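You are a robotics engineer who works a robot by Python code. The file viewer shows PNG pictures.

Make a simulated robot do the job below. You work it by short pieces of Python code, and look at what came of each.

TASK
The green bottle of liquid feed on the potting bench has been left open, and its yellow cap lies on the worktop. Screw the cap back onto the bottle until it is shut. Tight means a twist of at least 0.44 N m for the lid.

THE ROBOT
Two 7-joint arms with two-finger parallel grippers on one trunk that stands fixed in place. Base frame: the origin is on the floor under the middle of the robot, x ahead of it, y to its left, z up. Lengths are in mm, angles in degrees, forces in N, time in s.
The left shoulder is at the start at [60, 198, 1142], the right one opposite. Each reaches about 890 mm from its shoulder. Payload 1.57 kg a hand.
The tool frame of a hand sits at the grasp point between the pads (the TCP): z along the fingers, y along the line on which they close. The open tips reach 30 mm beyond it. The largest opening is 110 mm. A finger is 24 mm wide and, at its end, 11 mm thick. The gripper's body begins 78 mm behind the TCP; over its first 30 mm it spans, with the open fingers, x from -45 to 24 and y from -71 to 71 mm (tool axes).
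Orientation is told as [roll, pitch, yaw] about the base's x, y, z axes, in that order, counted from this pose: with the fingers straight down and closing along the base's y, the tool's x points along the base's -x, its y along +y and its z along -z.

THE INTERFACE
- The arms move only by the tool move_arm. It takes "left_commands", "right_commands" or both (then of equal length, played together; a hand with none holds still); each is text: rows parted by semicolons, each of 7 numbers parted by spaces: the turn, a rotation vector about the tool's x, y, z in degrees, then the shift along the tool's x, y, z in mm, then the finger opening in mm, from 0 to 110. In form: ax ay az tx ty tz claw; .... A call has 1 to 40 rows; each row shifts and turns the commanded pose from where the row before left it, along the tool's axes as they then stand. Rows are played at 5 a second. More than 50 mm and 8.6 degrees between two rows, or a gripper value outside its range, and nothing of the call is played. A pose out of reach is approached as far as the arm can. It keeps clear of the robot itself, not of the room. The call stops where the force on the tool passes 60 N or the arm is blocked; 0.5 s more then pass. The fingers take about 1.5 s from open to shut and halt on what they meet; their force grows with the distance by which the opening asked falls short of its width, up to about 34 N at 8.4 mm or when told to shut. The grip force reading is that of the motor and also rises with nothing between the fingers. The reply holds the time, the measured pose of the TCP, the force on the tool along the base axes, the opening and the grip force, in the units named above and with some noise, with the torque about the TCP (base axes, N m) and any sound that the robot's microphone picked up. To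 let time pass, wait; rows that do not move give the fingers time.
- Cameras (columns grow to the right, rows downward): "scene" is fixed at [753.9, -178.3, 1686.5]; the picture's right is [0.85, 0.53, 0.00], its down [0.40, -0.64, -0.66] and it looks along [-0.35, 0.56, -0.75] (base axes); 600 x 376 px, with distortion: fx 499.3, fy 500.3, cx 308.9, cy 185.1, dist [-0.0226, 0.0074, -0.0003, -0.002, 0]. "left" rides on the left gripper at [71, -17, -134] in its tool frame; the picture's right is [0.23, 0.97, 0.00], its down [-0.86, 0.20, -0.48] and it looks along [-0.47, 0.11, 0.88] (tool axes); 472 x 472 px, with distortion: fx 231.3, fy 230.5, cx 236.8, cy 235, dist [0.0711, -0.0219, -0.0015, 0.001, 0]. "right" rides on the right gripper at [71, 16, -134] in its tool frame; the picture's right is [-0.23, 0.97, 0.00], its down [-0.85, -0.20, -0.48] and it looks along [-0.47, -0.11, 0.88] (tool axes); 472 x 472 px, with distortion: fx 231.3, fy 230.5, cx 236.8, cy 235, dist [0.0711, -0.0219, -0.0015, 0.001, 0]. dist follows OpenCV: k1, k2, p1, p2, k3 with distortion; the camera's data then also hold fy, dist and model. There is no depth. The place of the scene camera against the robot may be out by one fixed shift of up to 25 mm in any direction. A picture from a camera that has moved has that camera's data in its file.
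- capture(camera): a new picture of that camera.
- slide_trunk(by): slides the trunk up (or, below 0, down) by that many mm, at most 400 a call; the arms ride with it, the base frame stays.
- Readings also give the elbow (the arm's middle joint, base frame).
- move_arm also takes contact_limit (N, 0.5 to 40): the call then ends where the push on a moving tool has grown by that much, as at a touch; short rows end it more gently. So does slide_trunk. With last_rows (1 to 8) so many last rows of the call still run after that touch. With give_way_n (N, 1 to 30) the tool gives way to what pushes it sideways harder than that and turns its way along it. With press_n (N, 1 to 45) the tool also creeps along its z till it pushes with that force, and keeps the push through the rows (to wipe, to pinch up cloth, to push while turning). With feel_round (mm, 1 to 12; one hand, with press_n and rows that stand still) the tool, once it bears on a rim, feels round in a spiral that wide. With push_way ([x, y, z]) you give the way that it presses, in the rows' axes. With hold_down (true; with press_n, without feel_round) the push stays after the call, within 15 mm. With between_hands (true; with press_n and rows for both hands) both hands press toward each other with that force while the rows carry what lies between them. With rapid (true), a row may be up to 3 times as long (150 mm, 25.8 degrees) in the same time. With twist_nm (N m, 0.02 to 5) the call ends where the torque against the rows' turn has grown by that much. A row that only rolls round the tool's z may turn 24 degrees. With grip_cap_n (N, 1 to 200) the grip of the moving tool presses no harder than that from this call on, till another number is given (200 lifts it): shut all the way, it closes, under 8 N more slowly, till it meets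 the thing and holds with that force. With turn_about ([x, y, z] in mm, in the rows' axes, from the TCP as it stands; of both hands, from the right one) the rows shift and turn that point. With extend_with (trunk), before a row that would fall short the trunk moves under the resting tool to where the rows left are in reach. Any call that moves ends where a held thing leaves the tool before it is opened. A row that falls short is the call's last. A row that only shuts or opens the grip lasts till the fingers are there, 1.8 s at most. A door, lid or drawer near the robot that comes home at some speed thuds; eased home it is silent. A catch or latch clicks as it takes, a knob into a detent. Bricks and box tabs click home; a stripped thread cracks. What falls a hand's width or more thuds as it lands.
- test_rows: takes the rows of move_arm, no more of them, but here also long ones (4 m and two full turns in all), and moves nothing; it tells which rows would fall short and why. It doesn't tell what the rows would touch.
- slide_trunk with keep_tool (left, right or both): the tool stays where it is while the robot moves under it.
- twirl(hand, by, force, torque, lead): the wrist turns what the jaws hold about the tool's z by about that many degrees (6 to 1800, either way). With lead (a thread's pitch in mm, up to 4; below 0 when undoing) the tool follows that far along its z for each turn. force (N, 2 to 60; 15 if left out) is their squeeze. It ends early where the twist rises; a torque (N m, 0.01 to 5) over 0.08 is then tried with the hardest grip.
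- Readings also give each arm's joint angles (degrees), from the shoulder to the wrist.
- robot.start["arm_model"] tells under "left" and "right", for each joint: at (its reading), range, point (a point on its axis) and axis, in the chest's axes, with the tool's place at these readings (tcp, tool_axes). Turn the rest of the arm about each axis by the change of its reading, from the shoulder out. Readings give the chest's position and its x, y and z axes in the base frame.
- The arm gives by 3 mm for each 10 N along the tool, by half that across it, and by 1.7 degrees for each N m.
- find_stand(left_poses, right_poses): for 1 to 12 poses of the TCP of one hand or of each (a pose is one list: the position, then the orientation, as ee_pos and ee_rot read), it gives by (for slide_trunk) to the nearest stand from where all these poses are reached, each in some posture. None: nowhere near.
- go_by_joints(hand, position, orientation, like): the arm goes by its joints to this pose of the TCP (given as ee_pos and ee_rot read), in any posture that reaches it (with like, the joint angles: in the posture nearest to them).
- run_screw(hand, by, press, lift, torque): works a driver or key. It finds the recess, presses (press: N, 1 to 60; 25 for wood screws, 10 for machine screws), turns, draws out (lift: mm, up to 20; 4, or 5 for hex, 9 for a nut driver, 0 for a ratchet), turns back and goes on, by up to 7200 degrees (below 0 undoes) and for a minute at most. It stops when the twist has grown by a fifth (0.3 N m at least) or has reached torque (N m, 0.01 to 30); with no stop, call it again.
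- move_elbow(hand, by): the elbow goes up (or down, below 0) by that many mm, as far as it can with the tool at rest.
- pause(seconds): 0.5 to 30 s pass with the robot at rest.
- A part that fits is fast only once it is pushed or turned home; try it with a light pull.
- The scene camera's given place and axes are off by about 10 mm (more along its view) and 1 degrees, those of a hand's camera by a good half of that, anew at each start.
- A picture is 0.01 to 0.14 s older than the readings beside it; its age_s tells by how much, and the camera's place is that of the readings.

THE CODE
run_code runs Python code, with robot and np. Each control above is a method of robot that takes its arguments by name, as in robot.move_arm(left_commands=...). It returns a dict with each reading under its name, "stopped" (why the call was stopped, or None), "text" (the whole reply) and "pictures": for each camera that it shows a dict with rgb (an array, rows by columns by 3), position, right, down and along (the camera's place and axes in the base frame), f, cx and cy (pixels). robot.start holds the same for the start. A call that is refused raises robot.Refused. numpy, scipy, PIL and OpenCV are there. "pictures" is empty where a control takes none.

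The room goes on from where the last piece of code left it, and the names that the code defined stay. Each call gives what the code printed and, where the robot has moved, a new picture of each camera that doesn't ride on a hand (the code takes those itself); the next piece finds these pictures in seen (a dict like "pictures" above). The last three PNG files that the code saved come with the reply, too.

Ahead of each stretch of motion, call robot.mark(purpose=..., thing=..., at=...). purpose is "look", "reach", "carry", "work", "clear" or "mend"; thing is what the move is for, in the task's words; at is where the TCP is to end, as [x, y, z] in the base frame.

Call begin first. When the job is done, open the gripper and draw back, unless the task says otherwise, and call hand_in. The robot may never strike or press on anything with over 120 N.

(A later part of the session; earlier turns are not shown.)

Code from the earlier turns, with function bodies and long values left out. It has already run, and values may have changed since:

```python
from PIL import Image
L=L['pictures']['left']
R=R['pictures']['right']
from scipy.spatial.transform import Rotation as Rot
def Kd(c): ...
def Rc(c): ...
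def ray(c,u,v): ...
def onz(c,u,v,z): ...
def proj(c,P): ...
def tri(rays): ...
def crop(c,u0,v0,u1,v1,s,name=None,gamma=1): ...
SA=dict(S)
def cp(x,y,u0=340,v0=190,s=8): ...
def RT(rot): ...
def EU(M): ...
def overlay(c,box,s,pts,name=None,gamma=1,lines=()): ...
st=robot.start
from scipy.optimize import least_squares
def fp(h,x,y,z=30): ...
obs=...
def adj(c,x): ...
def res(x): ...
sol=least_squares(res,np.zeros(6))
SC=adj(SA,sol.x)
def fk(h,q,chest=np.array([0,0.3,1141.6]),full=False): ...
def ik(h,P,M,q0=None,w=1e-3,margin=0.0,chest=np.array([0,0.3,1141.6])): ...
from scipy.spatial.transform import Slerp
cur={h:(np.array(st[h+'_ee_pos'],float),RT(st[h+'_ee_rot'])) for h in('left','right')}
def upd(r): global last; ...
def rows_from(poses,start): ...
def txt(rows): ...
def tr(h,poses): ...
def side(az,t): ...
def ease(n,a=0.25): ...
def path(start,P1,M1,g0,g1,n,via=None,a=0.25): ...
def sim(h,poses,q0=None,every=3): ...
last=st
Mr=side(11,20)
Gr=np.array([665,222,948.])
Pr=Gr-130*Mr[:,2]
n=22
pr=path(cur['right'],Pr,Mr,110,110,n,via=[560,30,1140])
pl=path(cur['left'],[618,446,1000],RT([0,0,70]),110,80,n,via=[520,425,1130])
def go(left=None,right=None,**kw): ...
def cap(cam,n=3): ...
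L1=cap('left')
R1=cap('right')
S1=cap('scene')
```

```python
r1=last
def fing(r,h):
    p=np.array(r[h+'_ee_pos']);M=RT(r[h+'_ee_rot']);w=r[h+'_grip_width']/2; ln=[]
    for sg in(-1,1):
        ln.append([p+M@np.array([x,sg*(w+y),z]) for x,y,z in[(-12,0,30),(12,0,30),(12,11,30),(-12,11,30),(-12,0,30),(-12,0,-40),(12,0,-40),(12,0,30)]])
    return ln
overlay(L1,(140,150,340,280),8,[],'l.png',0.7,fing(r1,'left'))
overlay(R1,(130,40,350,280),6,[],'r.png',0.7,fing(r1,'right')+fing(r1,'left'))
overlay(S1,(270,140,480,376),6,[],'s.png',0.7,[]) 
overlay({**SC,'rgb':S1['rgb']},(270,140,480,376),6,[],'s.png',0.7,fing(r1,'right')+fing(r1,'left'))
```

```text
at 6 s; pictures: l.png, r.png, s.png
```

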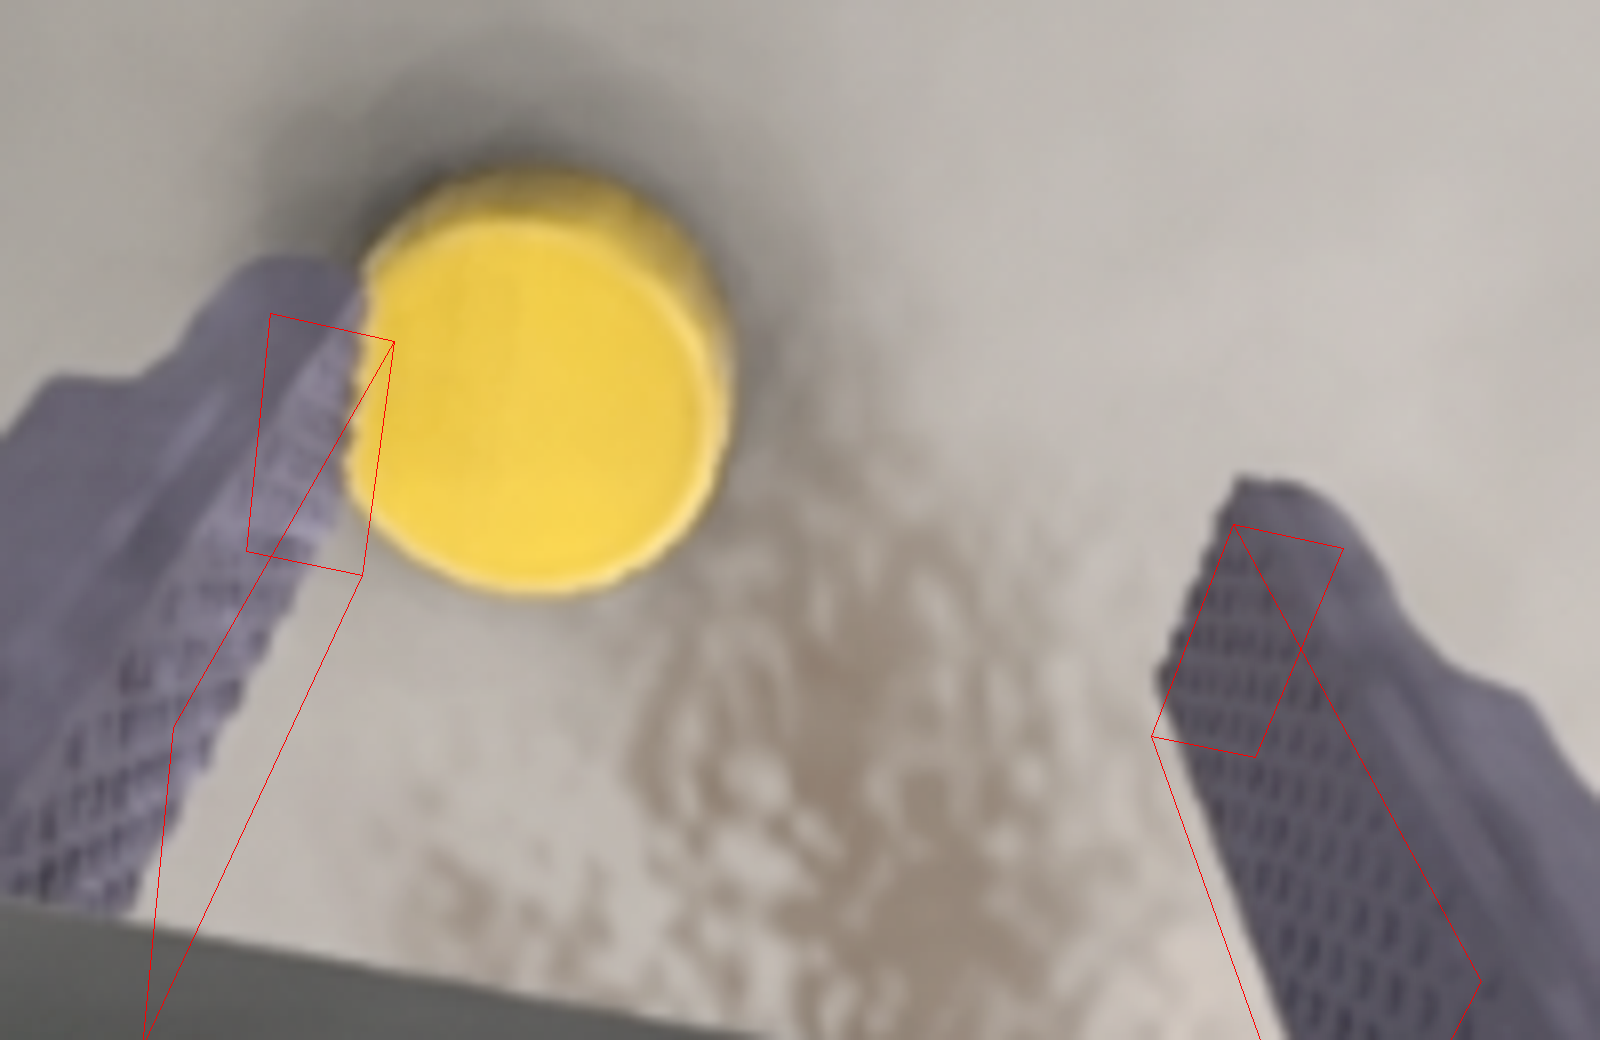

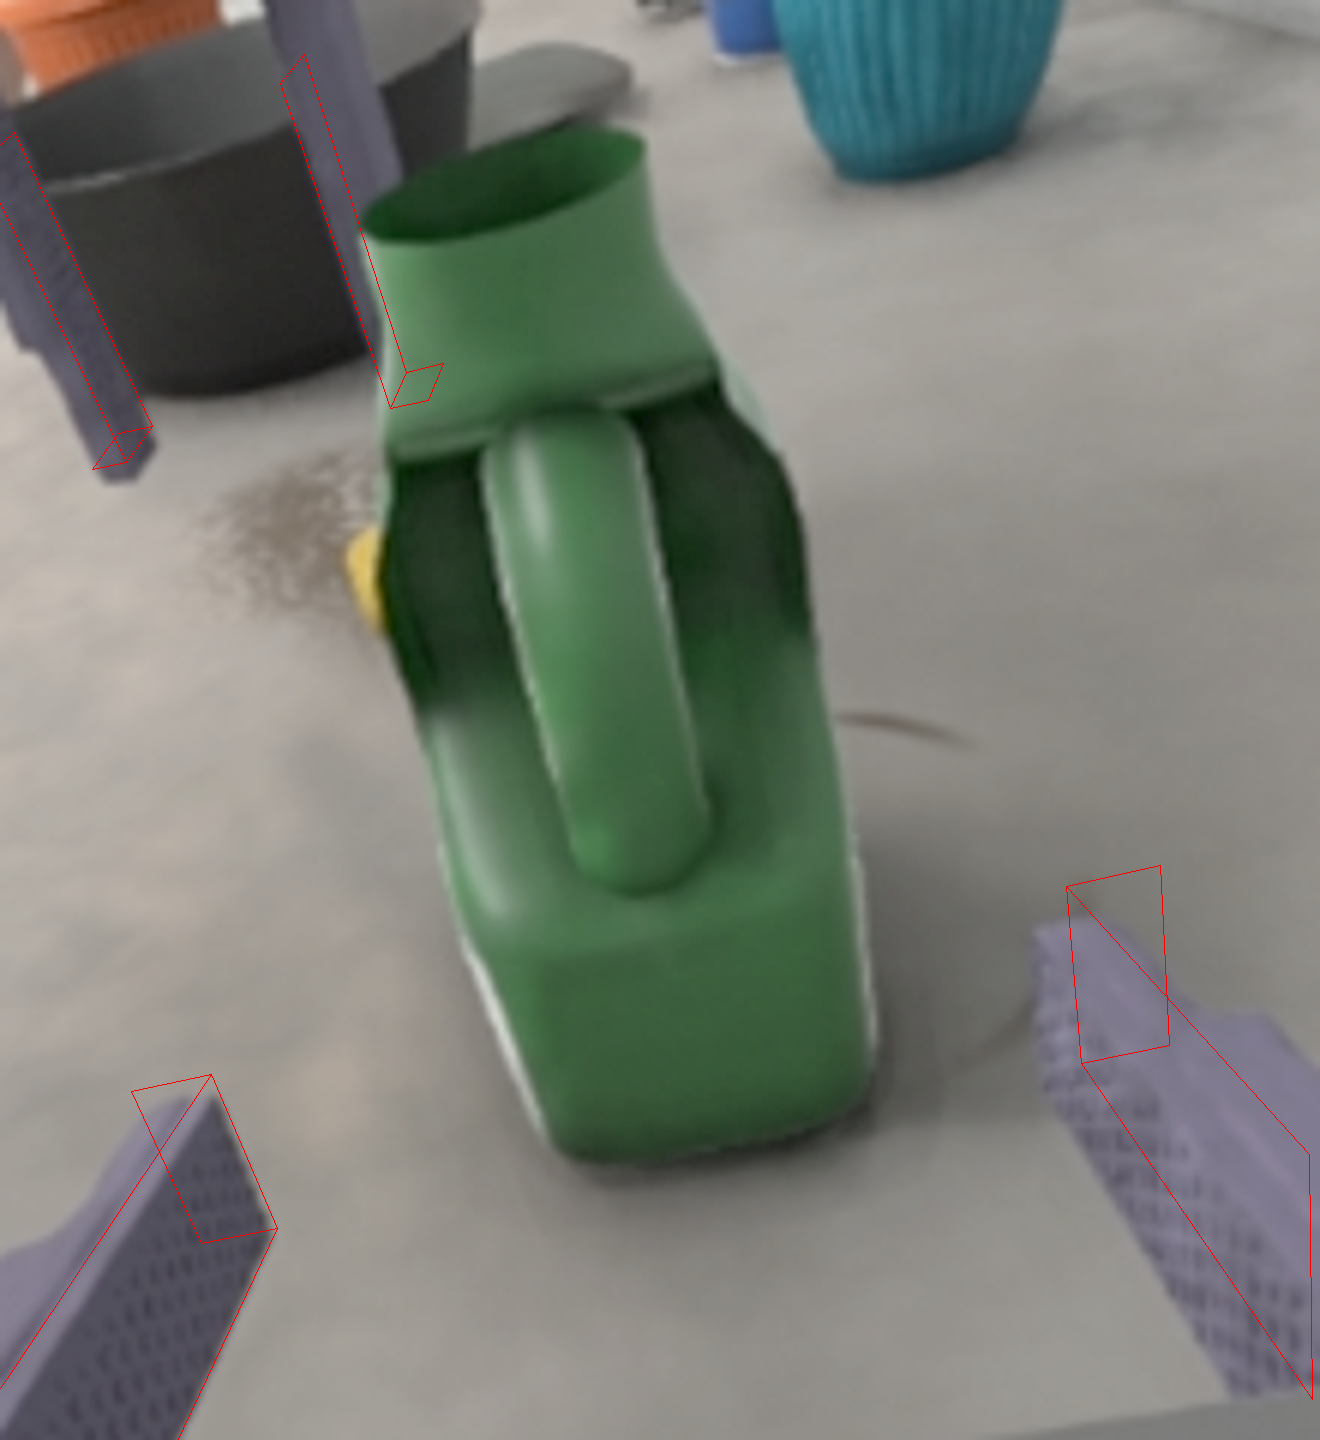

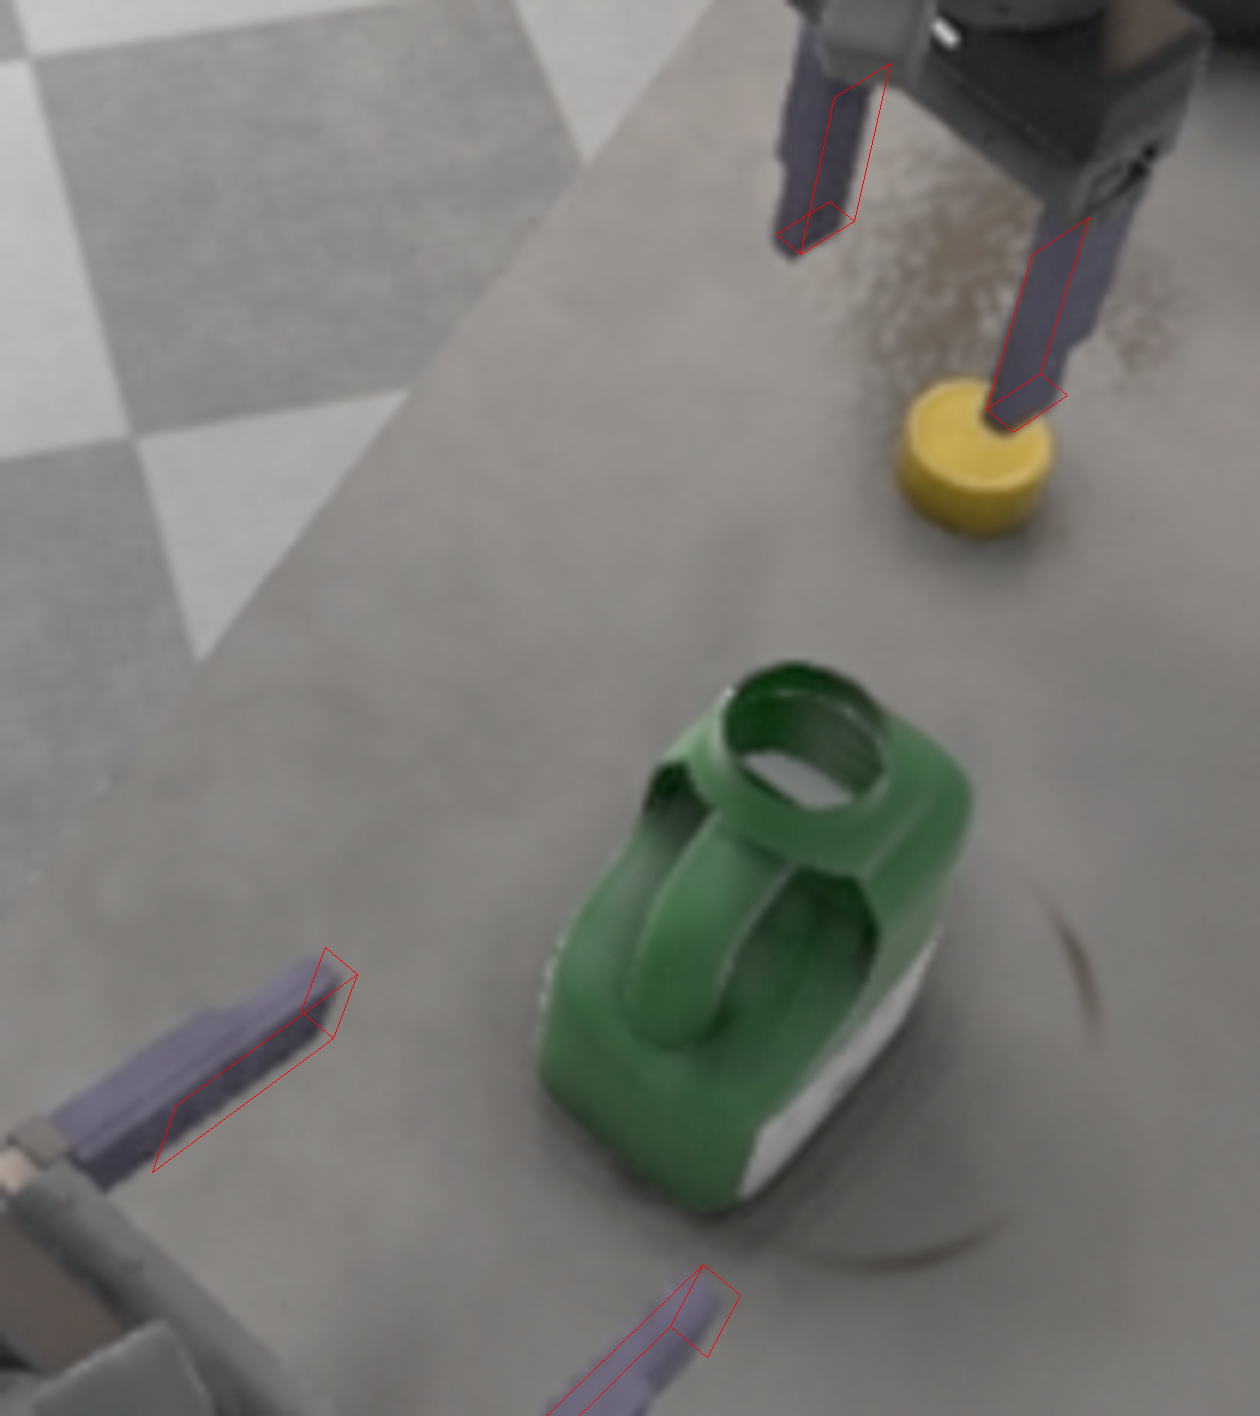

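```python
def tp(r,h,x,sg,y=0,z=30):
    return np.array(r[h+'_ee_pos'])+RT(r[h+'_ee_rot'])@np.array([x,sg*(r[h+'_grip_width']/2+y),z])
def hadj(c,r,h,x):
    M=RT(r[h+'_ee_rot']); return adj(c,np.r_[M@x[:3],M@x[3:]])
cL=lambda x,y:cp(x,y,140,150,8); cR=lambda x,y:cp(x,y,130,40,6); cS=lambda x,y:cp(x,y,270,140,6)
W=11.3
oL=[(tp(r1,'left',W,-1),cL(368,285)),(tp(r1,'left',-W,-1),cL(343,505)),(tp(r1,'left',W,1),cL(1240,477)),(tp(r1,'left',-W,1),cL(1158,685))]
oR=[(tp(r1,'right',W,-1),cR(217,1095)),(tp(r1,'right',-W,-1),cR(273,1232)),(tp(r1,'right',W,1),cR(1035,930)),(tp(r1,'right',-W,1),cR(1040,1085)),
    (tp(r1,'left',W,1),cR(135,478)),(tp(r1,'left',-W,1),cR(157,445)),(tp(r1,'left',W,1,8),cR(105,483))]
oS=[(P,cp(*q,50,0,5)) for P,q in obs]+[(tp(r1,'left',W,1),cS(795,260)),(tp(r1,'left',-W,1),cS(845,225)),(tp(r1,'left',W,-1,8),cS(1003,435)),(tp(r1,'left',W,-1),cS(985,415)),(tp(r1,'left',-W,-1,8),cS(1058,398)),
    (tp(r1,'right',W,-1),cS(338,975)),(tp(r1,'right',-W,-1),cS(325,1025)),(tp(r1,'right',W,1),cS(700,1272)),(tp(r1,'right',W,1,8),cS(722,1295))]
capL_top=[cL(*q) for q in[(540,598),(440,572),(370,520),(640,562),(700,500),(728,420),(700,320),(640,255),(560,220),(480,218),(410,242)]]
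capL_bot=[cL(*q) for q in[(545,162),(460,178),(620,180),(690,245)]]
capS_top=[cp(*q) for q in[(735,102),(680,118),(650,160),(655,205),(700,243),(760,257),(820,240),(845,195),(830,148),(790,115)]]
capS_bot=[cp(*q) for q in[(638,225),(665,275),(710,303),(755,311),(800,292)]]
nS=[cp(*q) for q in[(497,482),(440,502),(408,545),(404,590),(535,680),(590,665),(620,620),(622,560),(595,520),(550,492)]]
nR=[cR(*q) for q in[(362,225),(400,183),(470,152),(540,133),(610,127),(645,143),(625,178),(560,208),(490,232),(420,243),(380,240)]]
th=np.linspace(0,2*np.pi,181)
def circ(x,y,z,r): return np.c_[x+r*np.cos(th),y+r*np.sin(th),z+0*th]
def dcurve(c,C,pts):
    Q=proj(c,C); A=Q[:-1];B=Q[1:];D=B-A; out=[]
    for p in np.array(pts,float):
        t=np.clip(((p-A)*D).sum(1)/(D*D).sum(1),0,1); E=p-A-t[:,None]*D; d=np.linalg.norm(E,axis=1); i=d.argmin()
        out.append(d[i]*np.sign(D[i,0]*E[i,1]-D[i,1]*E[i,0]))
    return out
def cams(x): return adj(SA,x[:6]),hadj(L1,r1,'left',x[6:12]),hadj(R1,r1,'right',x[12:18]),hadj(L,st,'left',x[6:12]),hadj(R,st,'right',x[12:18])
def res(x):
    s,l,rr,l0,r0=cams(x); zt,cx,cy,cr,ch,nx,ny,nz,nr,e0,e1=x[18:]; o=[]
    for c,ob in((s,oS),(l,oL),(rr,oR)):
        for P,q in ob: o+=list((proj(c,P)[0]-np.array(q))/1.0)
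    for c,C,p in((l,circ(cx,cy,zt+ch,cr),capL_top),(l,circ(cx,cy,zt,cr),capL_bot),(s,circ(cx,cy,zt+ch,cr),capS_top),(s,circ(cx,cy,zt,cr),capS_bot),(s,circ(nx,ny,nz,nr),nS),(rr,circ(nx,ny,nz,nr),nR)):
        o+=list(np.array(dcurve(c,C,p))/0.6)
    E=np.array([[e0+e1*y/1000,y,zt] for y in np.linspace(-120,1400,60)])
    for c,p,yr in((s,[(208,375),(303,250),(490,12)],(-120,1400)),(r0,[(188,213),(471,155)],(-120,480)),(l0,[(150,231),(471,293)],(100,1050)),(l,[(424,0),(381.5,200),(368,280)],(250,650)),(rr,[(102,285),(115,190),(126,110)],(60,1100))):
        E=np.array([[e0+e1*y/1000,y,zt] for y in np.linspace(*yr,40)]); o+=list(np.array(dcurve(c,E,p))/1.5)
    return np.r_[o,x[:3]/15,x[3:6]/0.8,x[6:9]/4,x[9:12]/0.6,x[12:15]/4,x[15:18]/0.6]
x0=np.r_[sol.x,np.zeros(12),900,646,454,23.5,22,666,239,1040,21,475,0]
B=least_squares(res,x0,x_scale='jac'); X=B.x; sd=np.sqrt(np.diag(np.linalg.inv(B.jac.T@B.jac)))
print(X[:18].reshape(3,6).round(2)); print(dict(zip('zt,cx,cy,cr,ch,nx,ny,nz,nr,e0,e1'.split(','),zip(X[18:].round(1),sd[18:].round(1))))); print(B.fun.round(1))
s,l,rr,l0,r0=cams(X); zt=X[18]
print('base S',[onz(s,*cp(*q),zt).round() for q in((160,1040),(400,1225),(650,960))])
print('base R',[onz(rr,*cR(*q),zt).round() for q in((555,1145),(600,1163),(800,1135),(870,1090))])
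```

```text
[[ 1.068e+01 -9.700e+00 -7.000e+00  7.000e-01 -1.600e-01  8.200e-01]
 [-3.970e+00  1.360e+00  4.310e+00 -4.800e-01 -9.800e-01  1.200e-01]
 [ 5.930e+00  1.650e+00 -6.890e+00 -1.100e-01 -1.000e-02 -8.400e-01]]
{'zt': (np.float64(905.0), np.float64(1.4)), 'cx': (np.float64(649.6), np.float64(0.5)), 'cy': (np.float64(451.6), np.float64(0.7)), 'cr': (np.float64(23.3), np.float64(0.2)), 'ch': (np.float64(22.1), np.float64(1.0)), 'nx': (np.float64(671.5), np.float64(0.5)), 'ny': (np.float64(227.2), np.float64(1.1)), 'nz': (np.float64(1061.2), np.float64(0.8)), 'nr': (np.float64(20.6), np.float64(0.2)), 'e0': (np.float64(477.0), np.float64(1.4)), 'e1': (np.float64(-0.8), np.float64(3.1))}
[ 0.5 -0.4  0.1 -0.8 -0.9  0.7 -0.7  0.3 -0.1  1.2  0.4 -0.4  0.4 -0.4
  0.4 -0.5 -0.7  0.3 -0.  -0.1 -0.4  0.3  0.2 -0.7  0.3 -0.1 -0.6 -1.2
 -0.8 -0.6 -1.3 -0.8  1.8  0.1  0.1  1.7 -1.6 -1.1 -0.8 -1.2 -0.3 -0.3
 -0.6  1.2 -0.4 -0.6 -0.3 -0.6  0.5 -0.2  0.6  0.1 -0.3 -0.2  1.   0.
 -0.3 -0.2 -0.1 -0.4  0.5 -0.3  0.8  0.3  0.6 -1.  -1.1  0.2  0.2  0.2
 -0.  -0.4 -0.3  0.3 -0.   0.7 -0.7  0.6  0.2  0.6  1.6  0.9  0.2 -0.2
 -0.4  0.1  0.5 -0.3 -0.9 -0.6 -0.2 -1.   0.9  0.4  0.   0.6  0.5  0.5
 -1.1 -0.1  0.2  0.5 -0.8 -0.   0.   0.  -0.1 -0.3  0.8 -0.4 -0.1 -0.1
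 -0.3  1.6  0.3  1.9 -1.6 -0.3 -1.1 -0.7  0.1  0.3 -1.   1.1 -0.4 -0.5
  0.7 -0.6 -0.5  0.9 -0.2  1.  -1.   0.3  1.1 -0.8 -1.6  0.2  1.5  0.4
 -1.7 -0.2 -0.  -1.4]
base S [array([634., 188., 905.]), array([695., 179., 905.]), array([713., 261., 905.])]
base R [array([632., 201., 905.]), array([640., 192., 905.]), array([680., 181., 905.]), array([697., 187., 905.])]
at 6 s; pictures: none, as the robot has not moved
```

```python
N0=X[23:26].copy(); CAP=np.array([X[19],X[20],zt])
def bb(az,w,a,b,z,c=N0):
    d=np.array([np.sin(np.radians(az)),np.cos(np.radians(az)),0]); e=np.array([d[1],-d[0],0])
    return [np.array([c[0],c[1],z])+d*p+e*q for p,q in((a,-w/2),(a,w/2),(b,w/2),(b,-w/2),(a,-w/2))]
lns=[bb(12.5,66,-43,48,zt+h) for h in(0,42,65,110)]+[circ(*N0,20.6),circ(N0[0],N0[1],N0[2]-15,20.6)]
a=overlay(s,(345,235,445,355),8,[],None,0.7,lns); b=overlay(rr,(170,50,290,242),5,[],None,0.7,lns)
im=Image.new('RGB',(1400,960)); im.paste(a,(0,0)); im.paste(b,(800,0)); im.save('b.png')
for q in((512,959),(470,835)):
    o,d=ray(s,*cp(*q,50,0,5)); P=o+d*(19.8-o[1])/d[1]; print('box in tool',(RT(st['right_ee_rot']).T@(P-st['right_ee_pos'])).round())
for x in(625,615,605,595,585):
    for z in (1085,1110):
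        q,e,a_=ik('left',np.array([x,227,z]),RT([0,0,150]),[7,40,14,60,-30,78,155],w=0.02)
        print(x,z,q.round(),round(e,1),round(a_,1),tr('left',[([x-20,330,1080],RT([0,0,110]),80),([x,227,z],RT([0,0,150]),80)])[:110])
```

```text
box in tool [-45.  -0. -85.]
box in tool [ -46.   -0. -123.]
625 1085 [ -8.  42.  -8.  59. -15.  81. 154.] 0.0 0.0 every row is in reach
625 1110 [-20.  42. -30.  59.  -0.  81. 147.] 3.1 1.4 left hand would fall short: row 2 (row 2: joint 6 at its end (1 is at the shoulder); short by 38.0 mm and 14.0
615 1085 [ -1.  39.   5.  63. -24.  81. 159.] 0.0 0.0 every row is in reach
615 1110 [-21.  41. -30.  61.  -1.  81. 147.] 1.5 0.7 left hand would fall short: row 2 (row 2: joint 6 at its end (1 is at the shoulder); short by 18.0 mm and 7.0 
605 1085 [  4.  37.  14.  67. -29.  81. 162.] 0.0 0.0 every row is in reach
605 1110 [-17.  38. -22.  63.  -7.  81. 151.] 0.1 0.1 every row is in reach
595 1085 [  5.  35.  14.  70. -28.  80. 163.] 0.0 0.0 every row is in reach
595 1110 [ -8.  34.  -5.  67. -18.  81. 157.] 0.0 0.0 every row is in reach
585 1085 [  5.  33.  14.  74. -28.  78. 164.] 0.0 0.0 every row is in reach
585 1110 [ -1.  32.   6.  70. -23.  81. 161.] 0.0 0.0 every row is in reach
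at 6 s; pictures: scene, b.png
```

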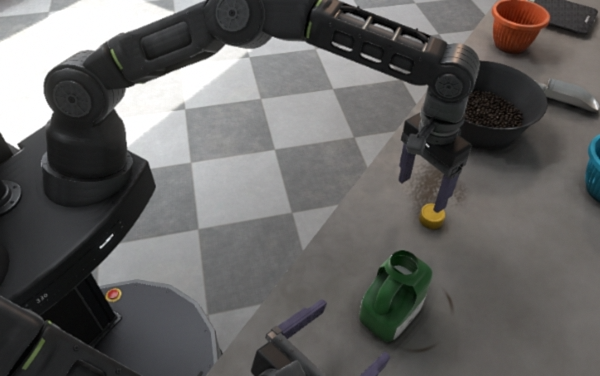

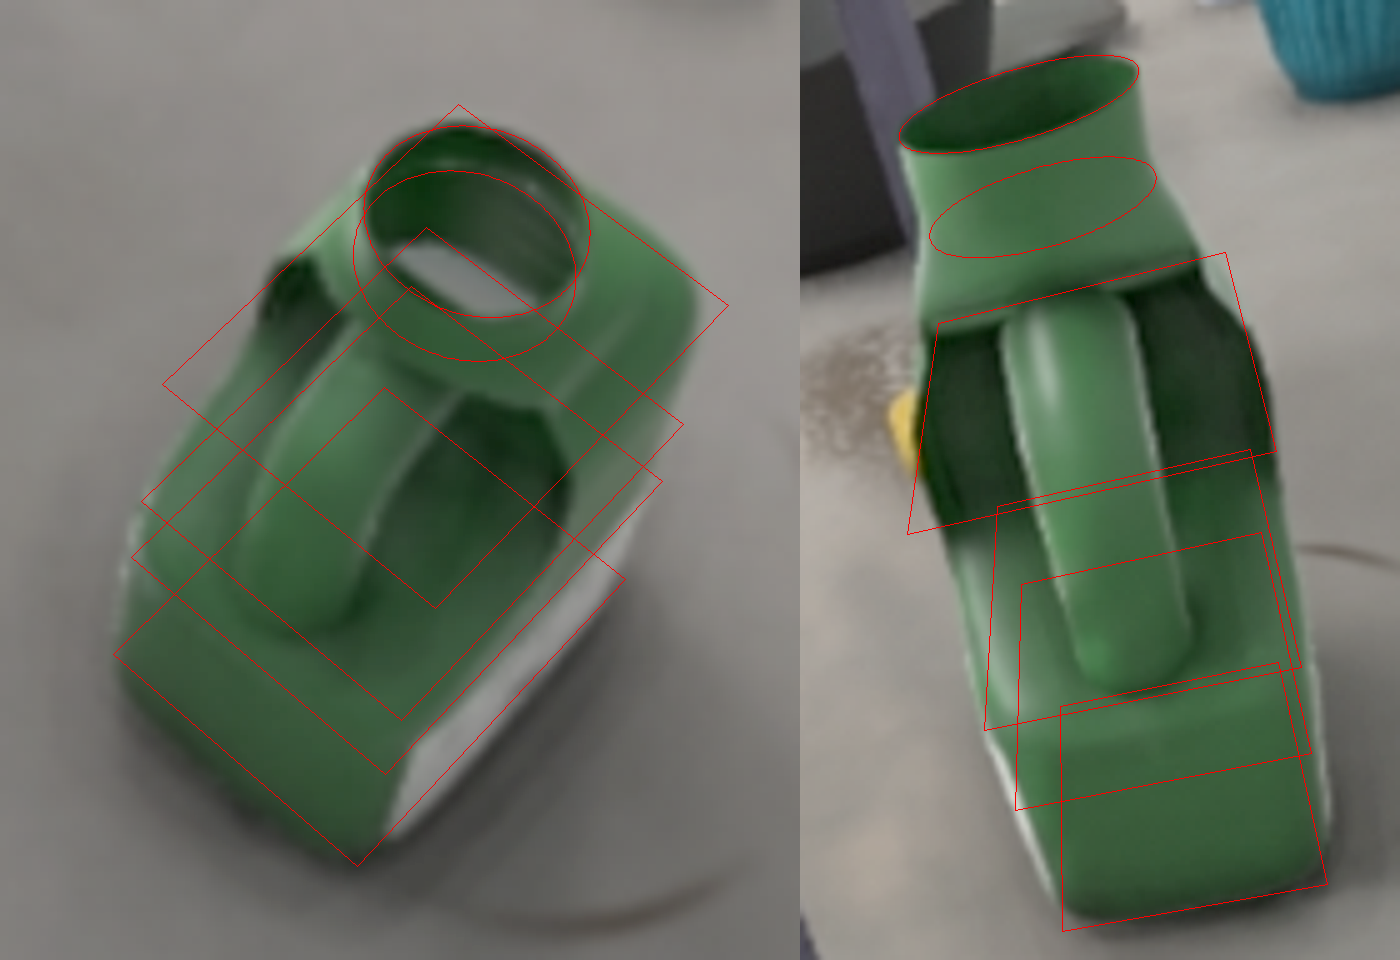

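```python
Mr=side(12.5,20); dB=np.array([np.sin(np.radians(12.5)),np.cos(np.radians(12.5)),0])
Gr=np.array([N0[0],N0[1],947.])-5*dB
n=10
pr=path(cur['right'],Gr,Mr,110,92,n)
pl=path(cur['left'],[CAP[0],CAP[1],939.5],RT([0,0,70]),80,70,n,via=[650,452,985])
for p in pl: print(p[0].round(1),round(p[2]))
t=robot.test_rows(left_commands=txt(rows_from(pl,cur['left'])),right_commands=txt(rows_from(pr,cur['right'])))['text']; print(t)
if t.startswith('every'):
    robot.mark(purpose='reach',thing='yellow cap (left hand) and green bottle (right hand)',at=[float(CAP[0]),float(CAP[1]),939.5])
    r2=go(pl,pr)
    L2=cap('left');R2=cap('right');S2=cap('scene')
    l2=hadj(L2,r2,'left',X[6:12]); rr2=hadj(R2,r2,'right',X[12:18])
    overlay(l2,(140,150,340,300),7,[],'l.png',0.7,fing(r2,'left')+[circ(*CAP,23.3),circ(*(CAP+[0,0,22.1]),23.3)])
    overlay(rr2,(60,0,420,330),3,[],'r.png',0.7,fing(r2,'right')+lns)
```

```text
[ 620.3  446.  1001.1] 80
[625. 447. 998.] 79
[631.6 448.3 992.5] 78
[637.4 449.4 985.7] 76
[642.1 450.3 977.9] 75
[645.6 451.  969. ] 74
[648.1 451.4 959.2] 72
[649.3 451.6 948.9] 71
[649.6 451.6 941.9] 70
[649.6 451.6 939.5] 70
every row is in reach
time: 9.3
left_ee_pos: [648.7, 454.2, 939.5]
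left_ee_rot: [0.1, 0.0, 70.1]
left_force: [-0.6, -0.3, 3.3]
left_wrist_torque: [-0.07, -0.04, -0.06]
left_grip_width: 70.7
left_gripper_force: 0.1
left_joint angles: [15.4, 64.4, -21.3, 29.2, 0.8, 79.6, 46.5]
left_elbow: [339.2, 315.6, 1208.0]
right_ee_pos: [668.8, 223.3, 947.4]
right_ee_rot: [-0.5, 70.1, -102.7]
right_force: [0.3, -0.5, 0.3]
right_wrist_torque: [-0.02, -0.06, -0.02]
right_grip_width: 92.1
right_gripper_force: 0.1
right_joint angles: [-18.2, 77.7, -7.0, 55.6, 80.4, 47.7, 58.3]
right_elbow: [353.0, -122.3, 1206.2]
left joints allow a turn about the tool's z of: [220.0, -130.0]
right joints allow a turn about the tool's z of: [110.0, -280.0]
trunk travel left (down, up): [-590.0, 0.0]
chest position: [2.6, 1.4, 1142.1]
chest axes: [[1.0, 0.0, -0.0025], [0.0, 1.0, -0.0011], [0.0025, 0.0011, 1.0]]
at 9 s; pictures: scene, l.png, r.png
```

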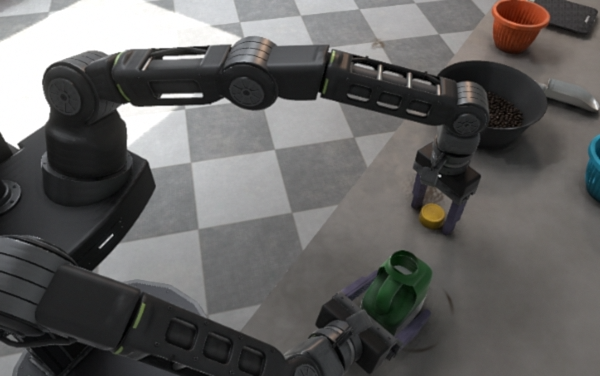

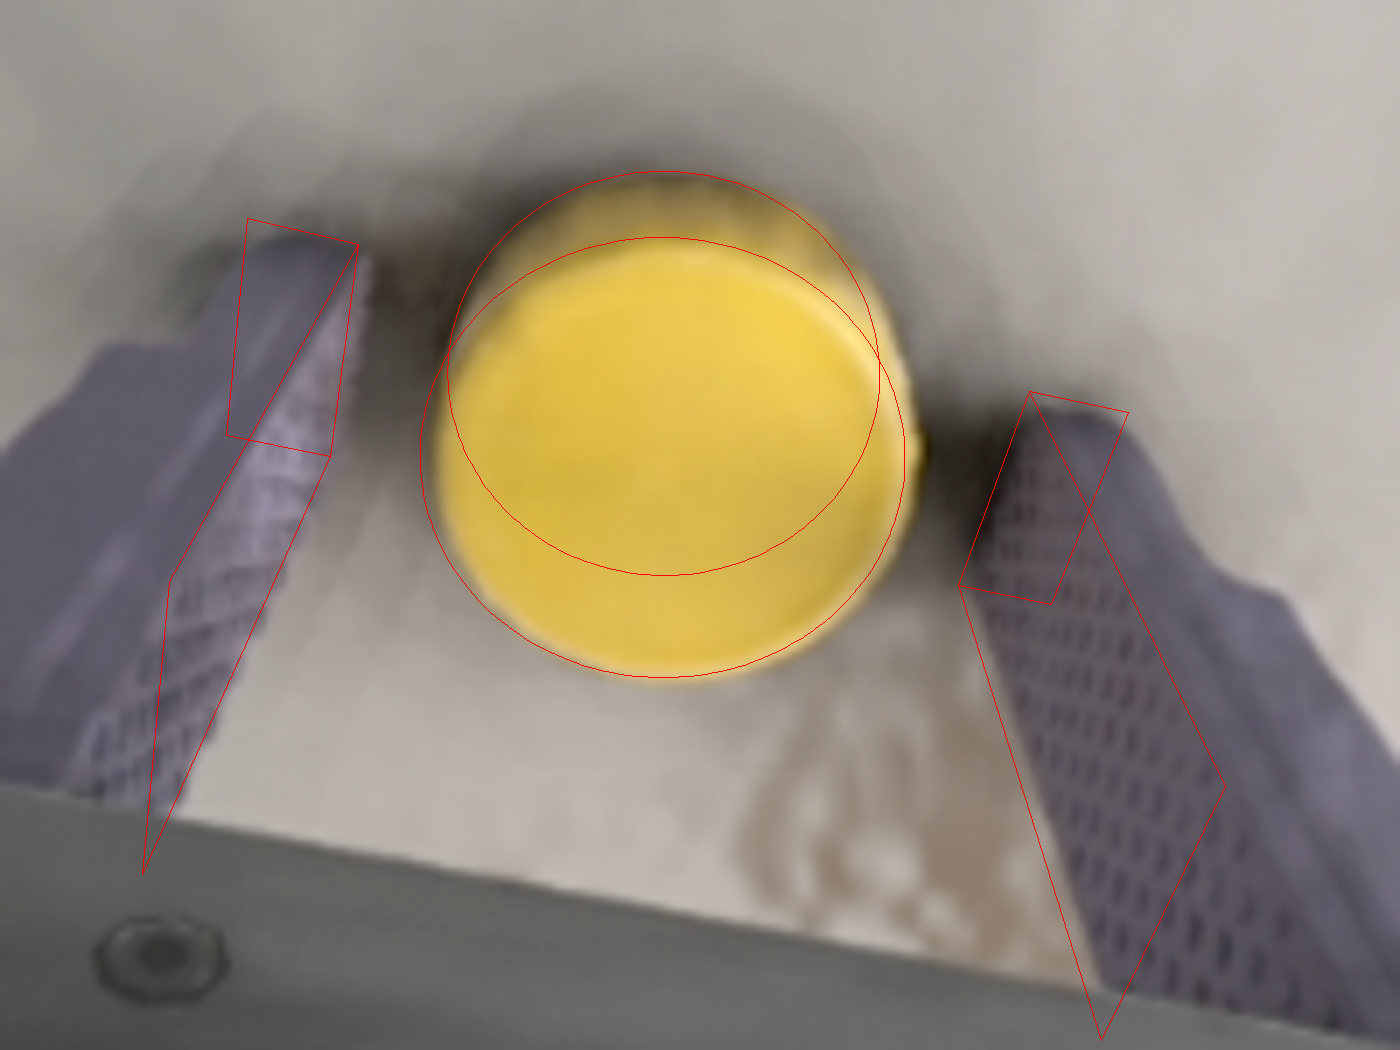

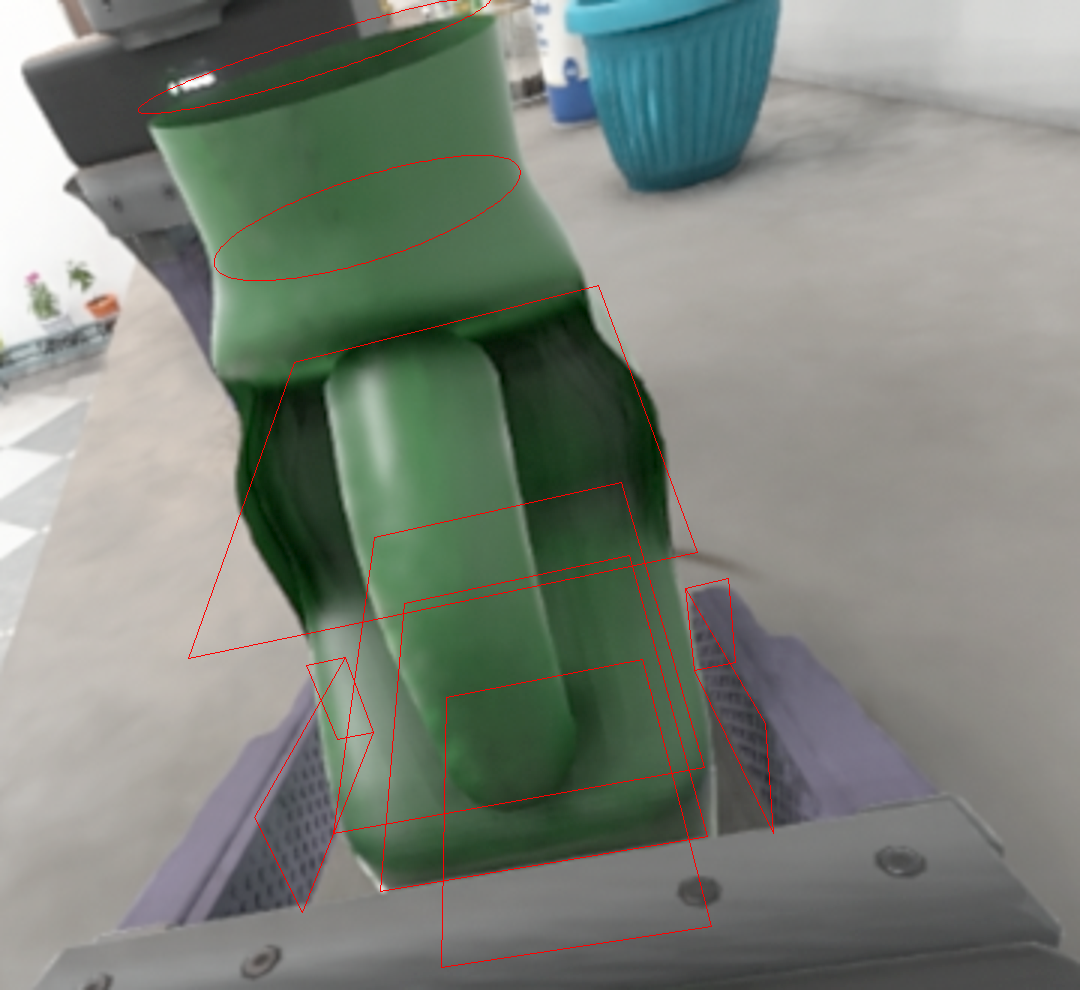

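```python
s2={**s,'rgb':S2['rgb']}
a=overlay(s2,(400,175,475,250),12,[],None,0.7,fing(r2,'left')+[circ(*CAP,23.3),circ(*(CAP+[0,0,22.1]),23.3)])
b=crop(s2,400,175,475,250,12,None,0.6)
im=Image.new('RGB',(1800,900)); im.paste(a,(0,0)); im.paste(b,(900,0)); im.save('b.png')
crop(l2,140,150,340,300,7,'l.png',0.55)
print(r2['left_ee_pos'],L2['position'],L1['position'])
```

```text
[648.7, 454.2, 939.5] [ 640.3  381.2 1073.3] [ 610.8  372.3 1134.3]
at 9 s; pictures: b.png, l.png
```

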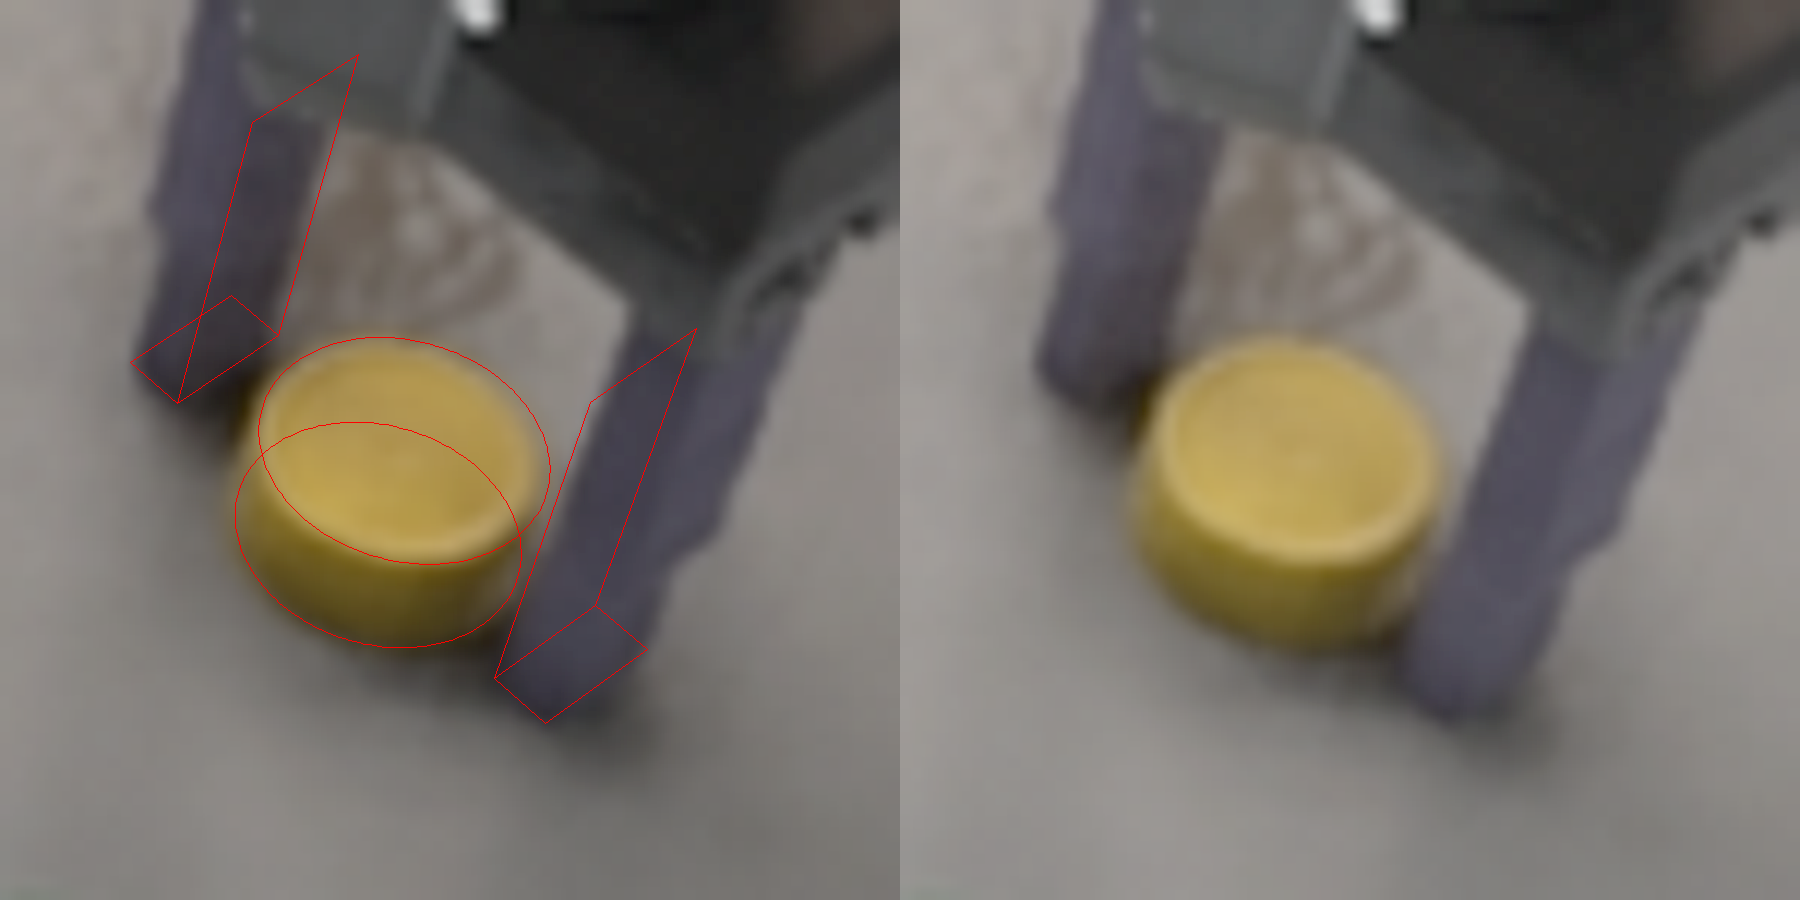

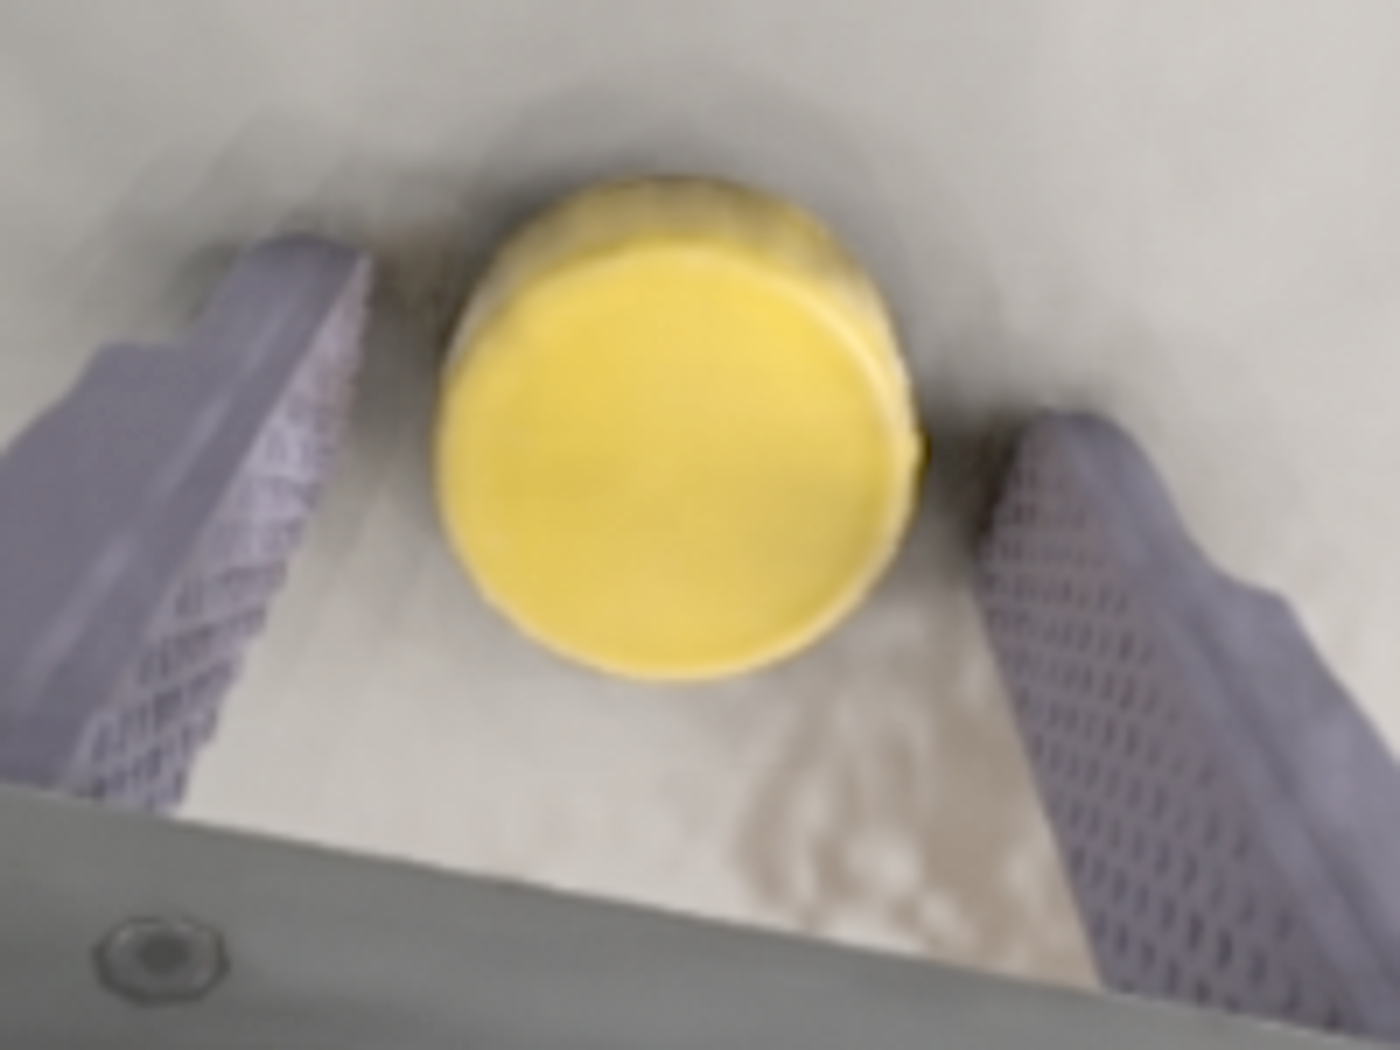

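```python
def tcam(c,r,h):
    P=np.array(r[h+'_ee_pos']);M=RT(r[h+'_ee_rot']); d=dict(c)
    d['position']=M.T@(np.array(c['position'])-P)
    for k in('right','down','along'): d[k]=M.T@np.array(c[k])
    return d
TL1=tcam(l,r1,'left'); TL2=tcam(l2,r2,'left'); print(TL1['position'],TL2['position'],TL1['along'],TL2['along'],TL1['right'],TL2['right'])
c2=lambda x,y:cp(x,y,140,150,7)
print('tips1',[onz(TL1,*q,30).round(1) for P,q in oL])
print('tips2',[onz(TL2,*c2(*q),30).round(1) for q in((372,258),(343,462),(1028,412),(975,592))])
top=[c2(*q) for q in[(680,684),(580,662),(490,600),(443,510),(440,430),(500,320),(590,258),(680,241),(780,268),(860,335),(912,490),(880,575),(800,648)]]
bot=[c2(*q) for q in[(670,176),(590,192),(750,190),(820,236),(520,238)]]
for zb in(30,32,34.5):
    f=lambda x:np.r_[dcurve(TL2,circ(x[0],x[1],zb-x[3],x[2]),top),dcurve(TL2,circ(x[0],x[1],zb,x[2]),bot)]
    o=least_squares(f,[2,0,23.3,22]); print(zb,o.x.round(2),o.fun.round(1))
```

```text
[  67.64413184  -17.03569183 -127.92367102] [  67.53110969  -15.3589311  -129.51644547] [-0.4816057   0.11564734  0.86875194] [-0.48072569  0.11287953  0.86955395] [ 0.22467797  0.97449088 -0.00527387] [ 0.22499005  0.97434514 -0.00206694]
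tips1 [array([ 11.2, -39.8,  30. ]), array([-10.2, -39.6,  30. ]), array([10.9, 40.4, 30. ]), array([-11.8,  40.3,  30. ])]
tips2 [array([ 10.9, -33.9,  30. ]), array([-12.3, -34. ,  30. ]), array([ 9.8, 36. , 30. ]), array([-12.4,  37.5,  30. ])]
30 [ 4.08 -1.06 22.23 22.43] [-0.6  0.   0.1  0.3  0.3  0.5 -0.4 -0.8 -0.2  0.7 -0.1 -0.1 -0.  -0.1
 -0.2  0.   0.5 -0.2]
32 [ 3.29 -0.88 22.51 22.71] [-0.6  0.   0.1  0.3  0.3  0.5 -0.4 -0.8 -0.2  0.7 -0.1 -0.1 -0.  -0.1
 -0.2  0.   0.5 -0.2]
34.5 [ 2.29 -0.66 22.86 23.06] [-0.6  0.   0.1  0.3  0.3  0.5 -0.4 -0.8 -0.2  0.7 -0.1 -0.1 -0.  -0.1
 -0.2  0.   0.5 -0.2]
at 9 s; pictures: none, as the robot has not moved
```

```python
robot.mark(purpose='reach',thing='grip the yellow cap and the green bottle',at=[649,449,942.5])
GR=61
r3=robot.move_arm(left_commands='0 0 0 4.5 -2.2 -3 65; 0 0 0 0 0 0 57; 0 0 0 0 0 0 0; 0 0 0 0 0 0 0',
                  right_commands=f'0 0 0 0 2 0 86; 0 0 0 0 0 0 78; 0 0 0 0 0 0 {GR}; 0 0 0 0 0 0 {GR}')
upd(r3); print(r3['text'])
L3=cap('left');R3=cap('right');S3=cap('scene')
crop(L3,140,150,340,300,7,'l.png',0.55); crop(R3,60,0,420,330,3,'r.png',0.7)
```

```text
time: 11.8
left_ee_pos: [647.9, 446.2, 942.4]
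left_ee_rot: [0.5, -0.2, 70.1]
left_force: [-0.4, -0.1, -0.1]
left_mean force: [-0.08, 0.08, 0.66]
left_wrist_torque: [-0.03, 0.03, 0.0]
left_grip_width: 46.3
left_gripper_force: 33.7
left_joint angles: [14.0, 62.9, -21.6, 32.2, 0.3, 78.7, 47.2]
left_elbow: [338.9, 311.8, 1221.8]
right_ee_pos: [673.2, 221.7, 948.4]
right_ee_rot: [-0.8, 70.0, -103.0]
right_force: [-0.5, 0.4, 1.4]
right_mean force: [-0.14, 0.2, -0.07]
right_wrist_torque: [-0.07, 0.11, 0.02]
right_grip_width: 72.9
right_gripper_force: 34.4
right_joint angles: [-18.2, 78.0, -7.2, 54.9, 80.0, 47.9, 59.1]
right_elbow: [355.8, -121.6, 1199.2]
left joints allow a turn about the tool's z of: [230.0, -130.0]
right joints allow a turn about the tool's z of: [110.0, -280.0]
trunk travel left (down, up): [-590.0, 0.0]
chest position: [2.9, 1.5, 1142.1]
chest axes: [[1.0, 0.0, -0.0027], [0.0, 1.0, -0.0012], [0.0027, 0.0012, 1.0]]
at 12 s; pictures: scene, l.png, r.png
```

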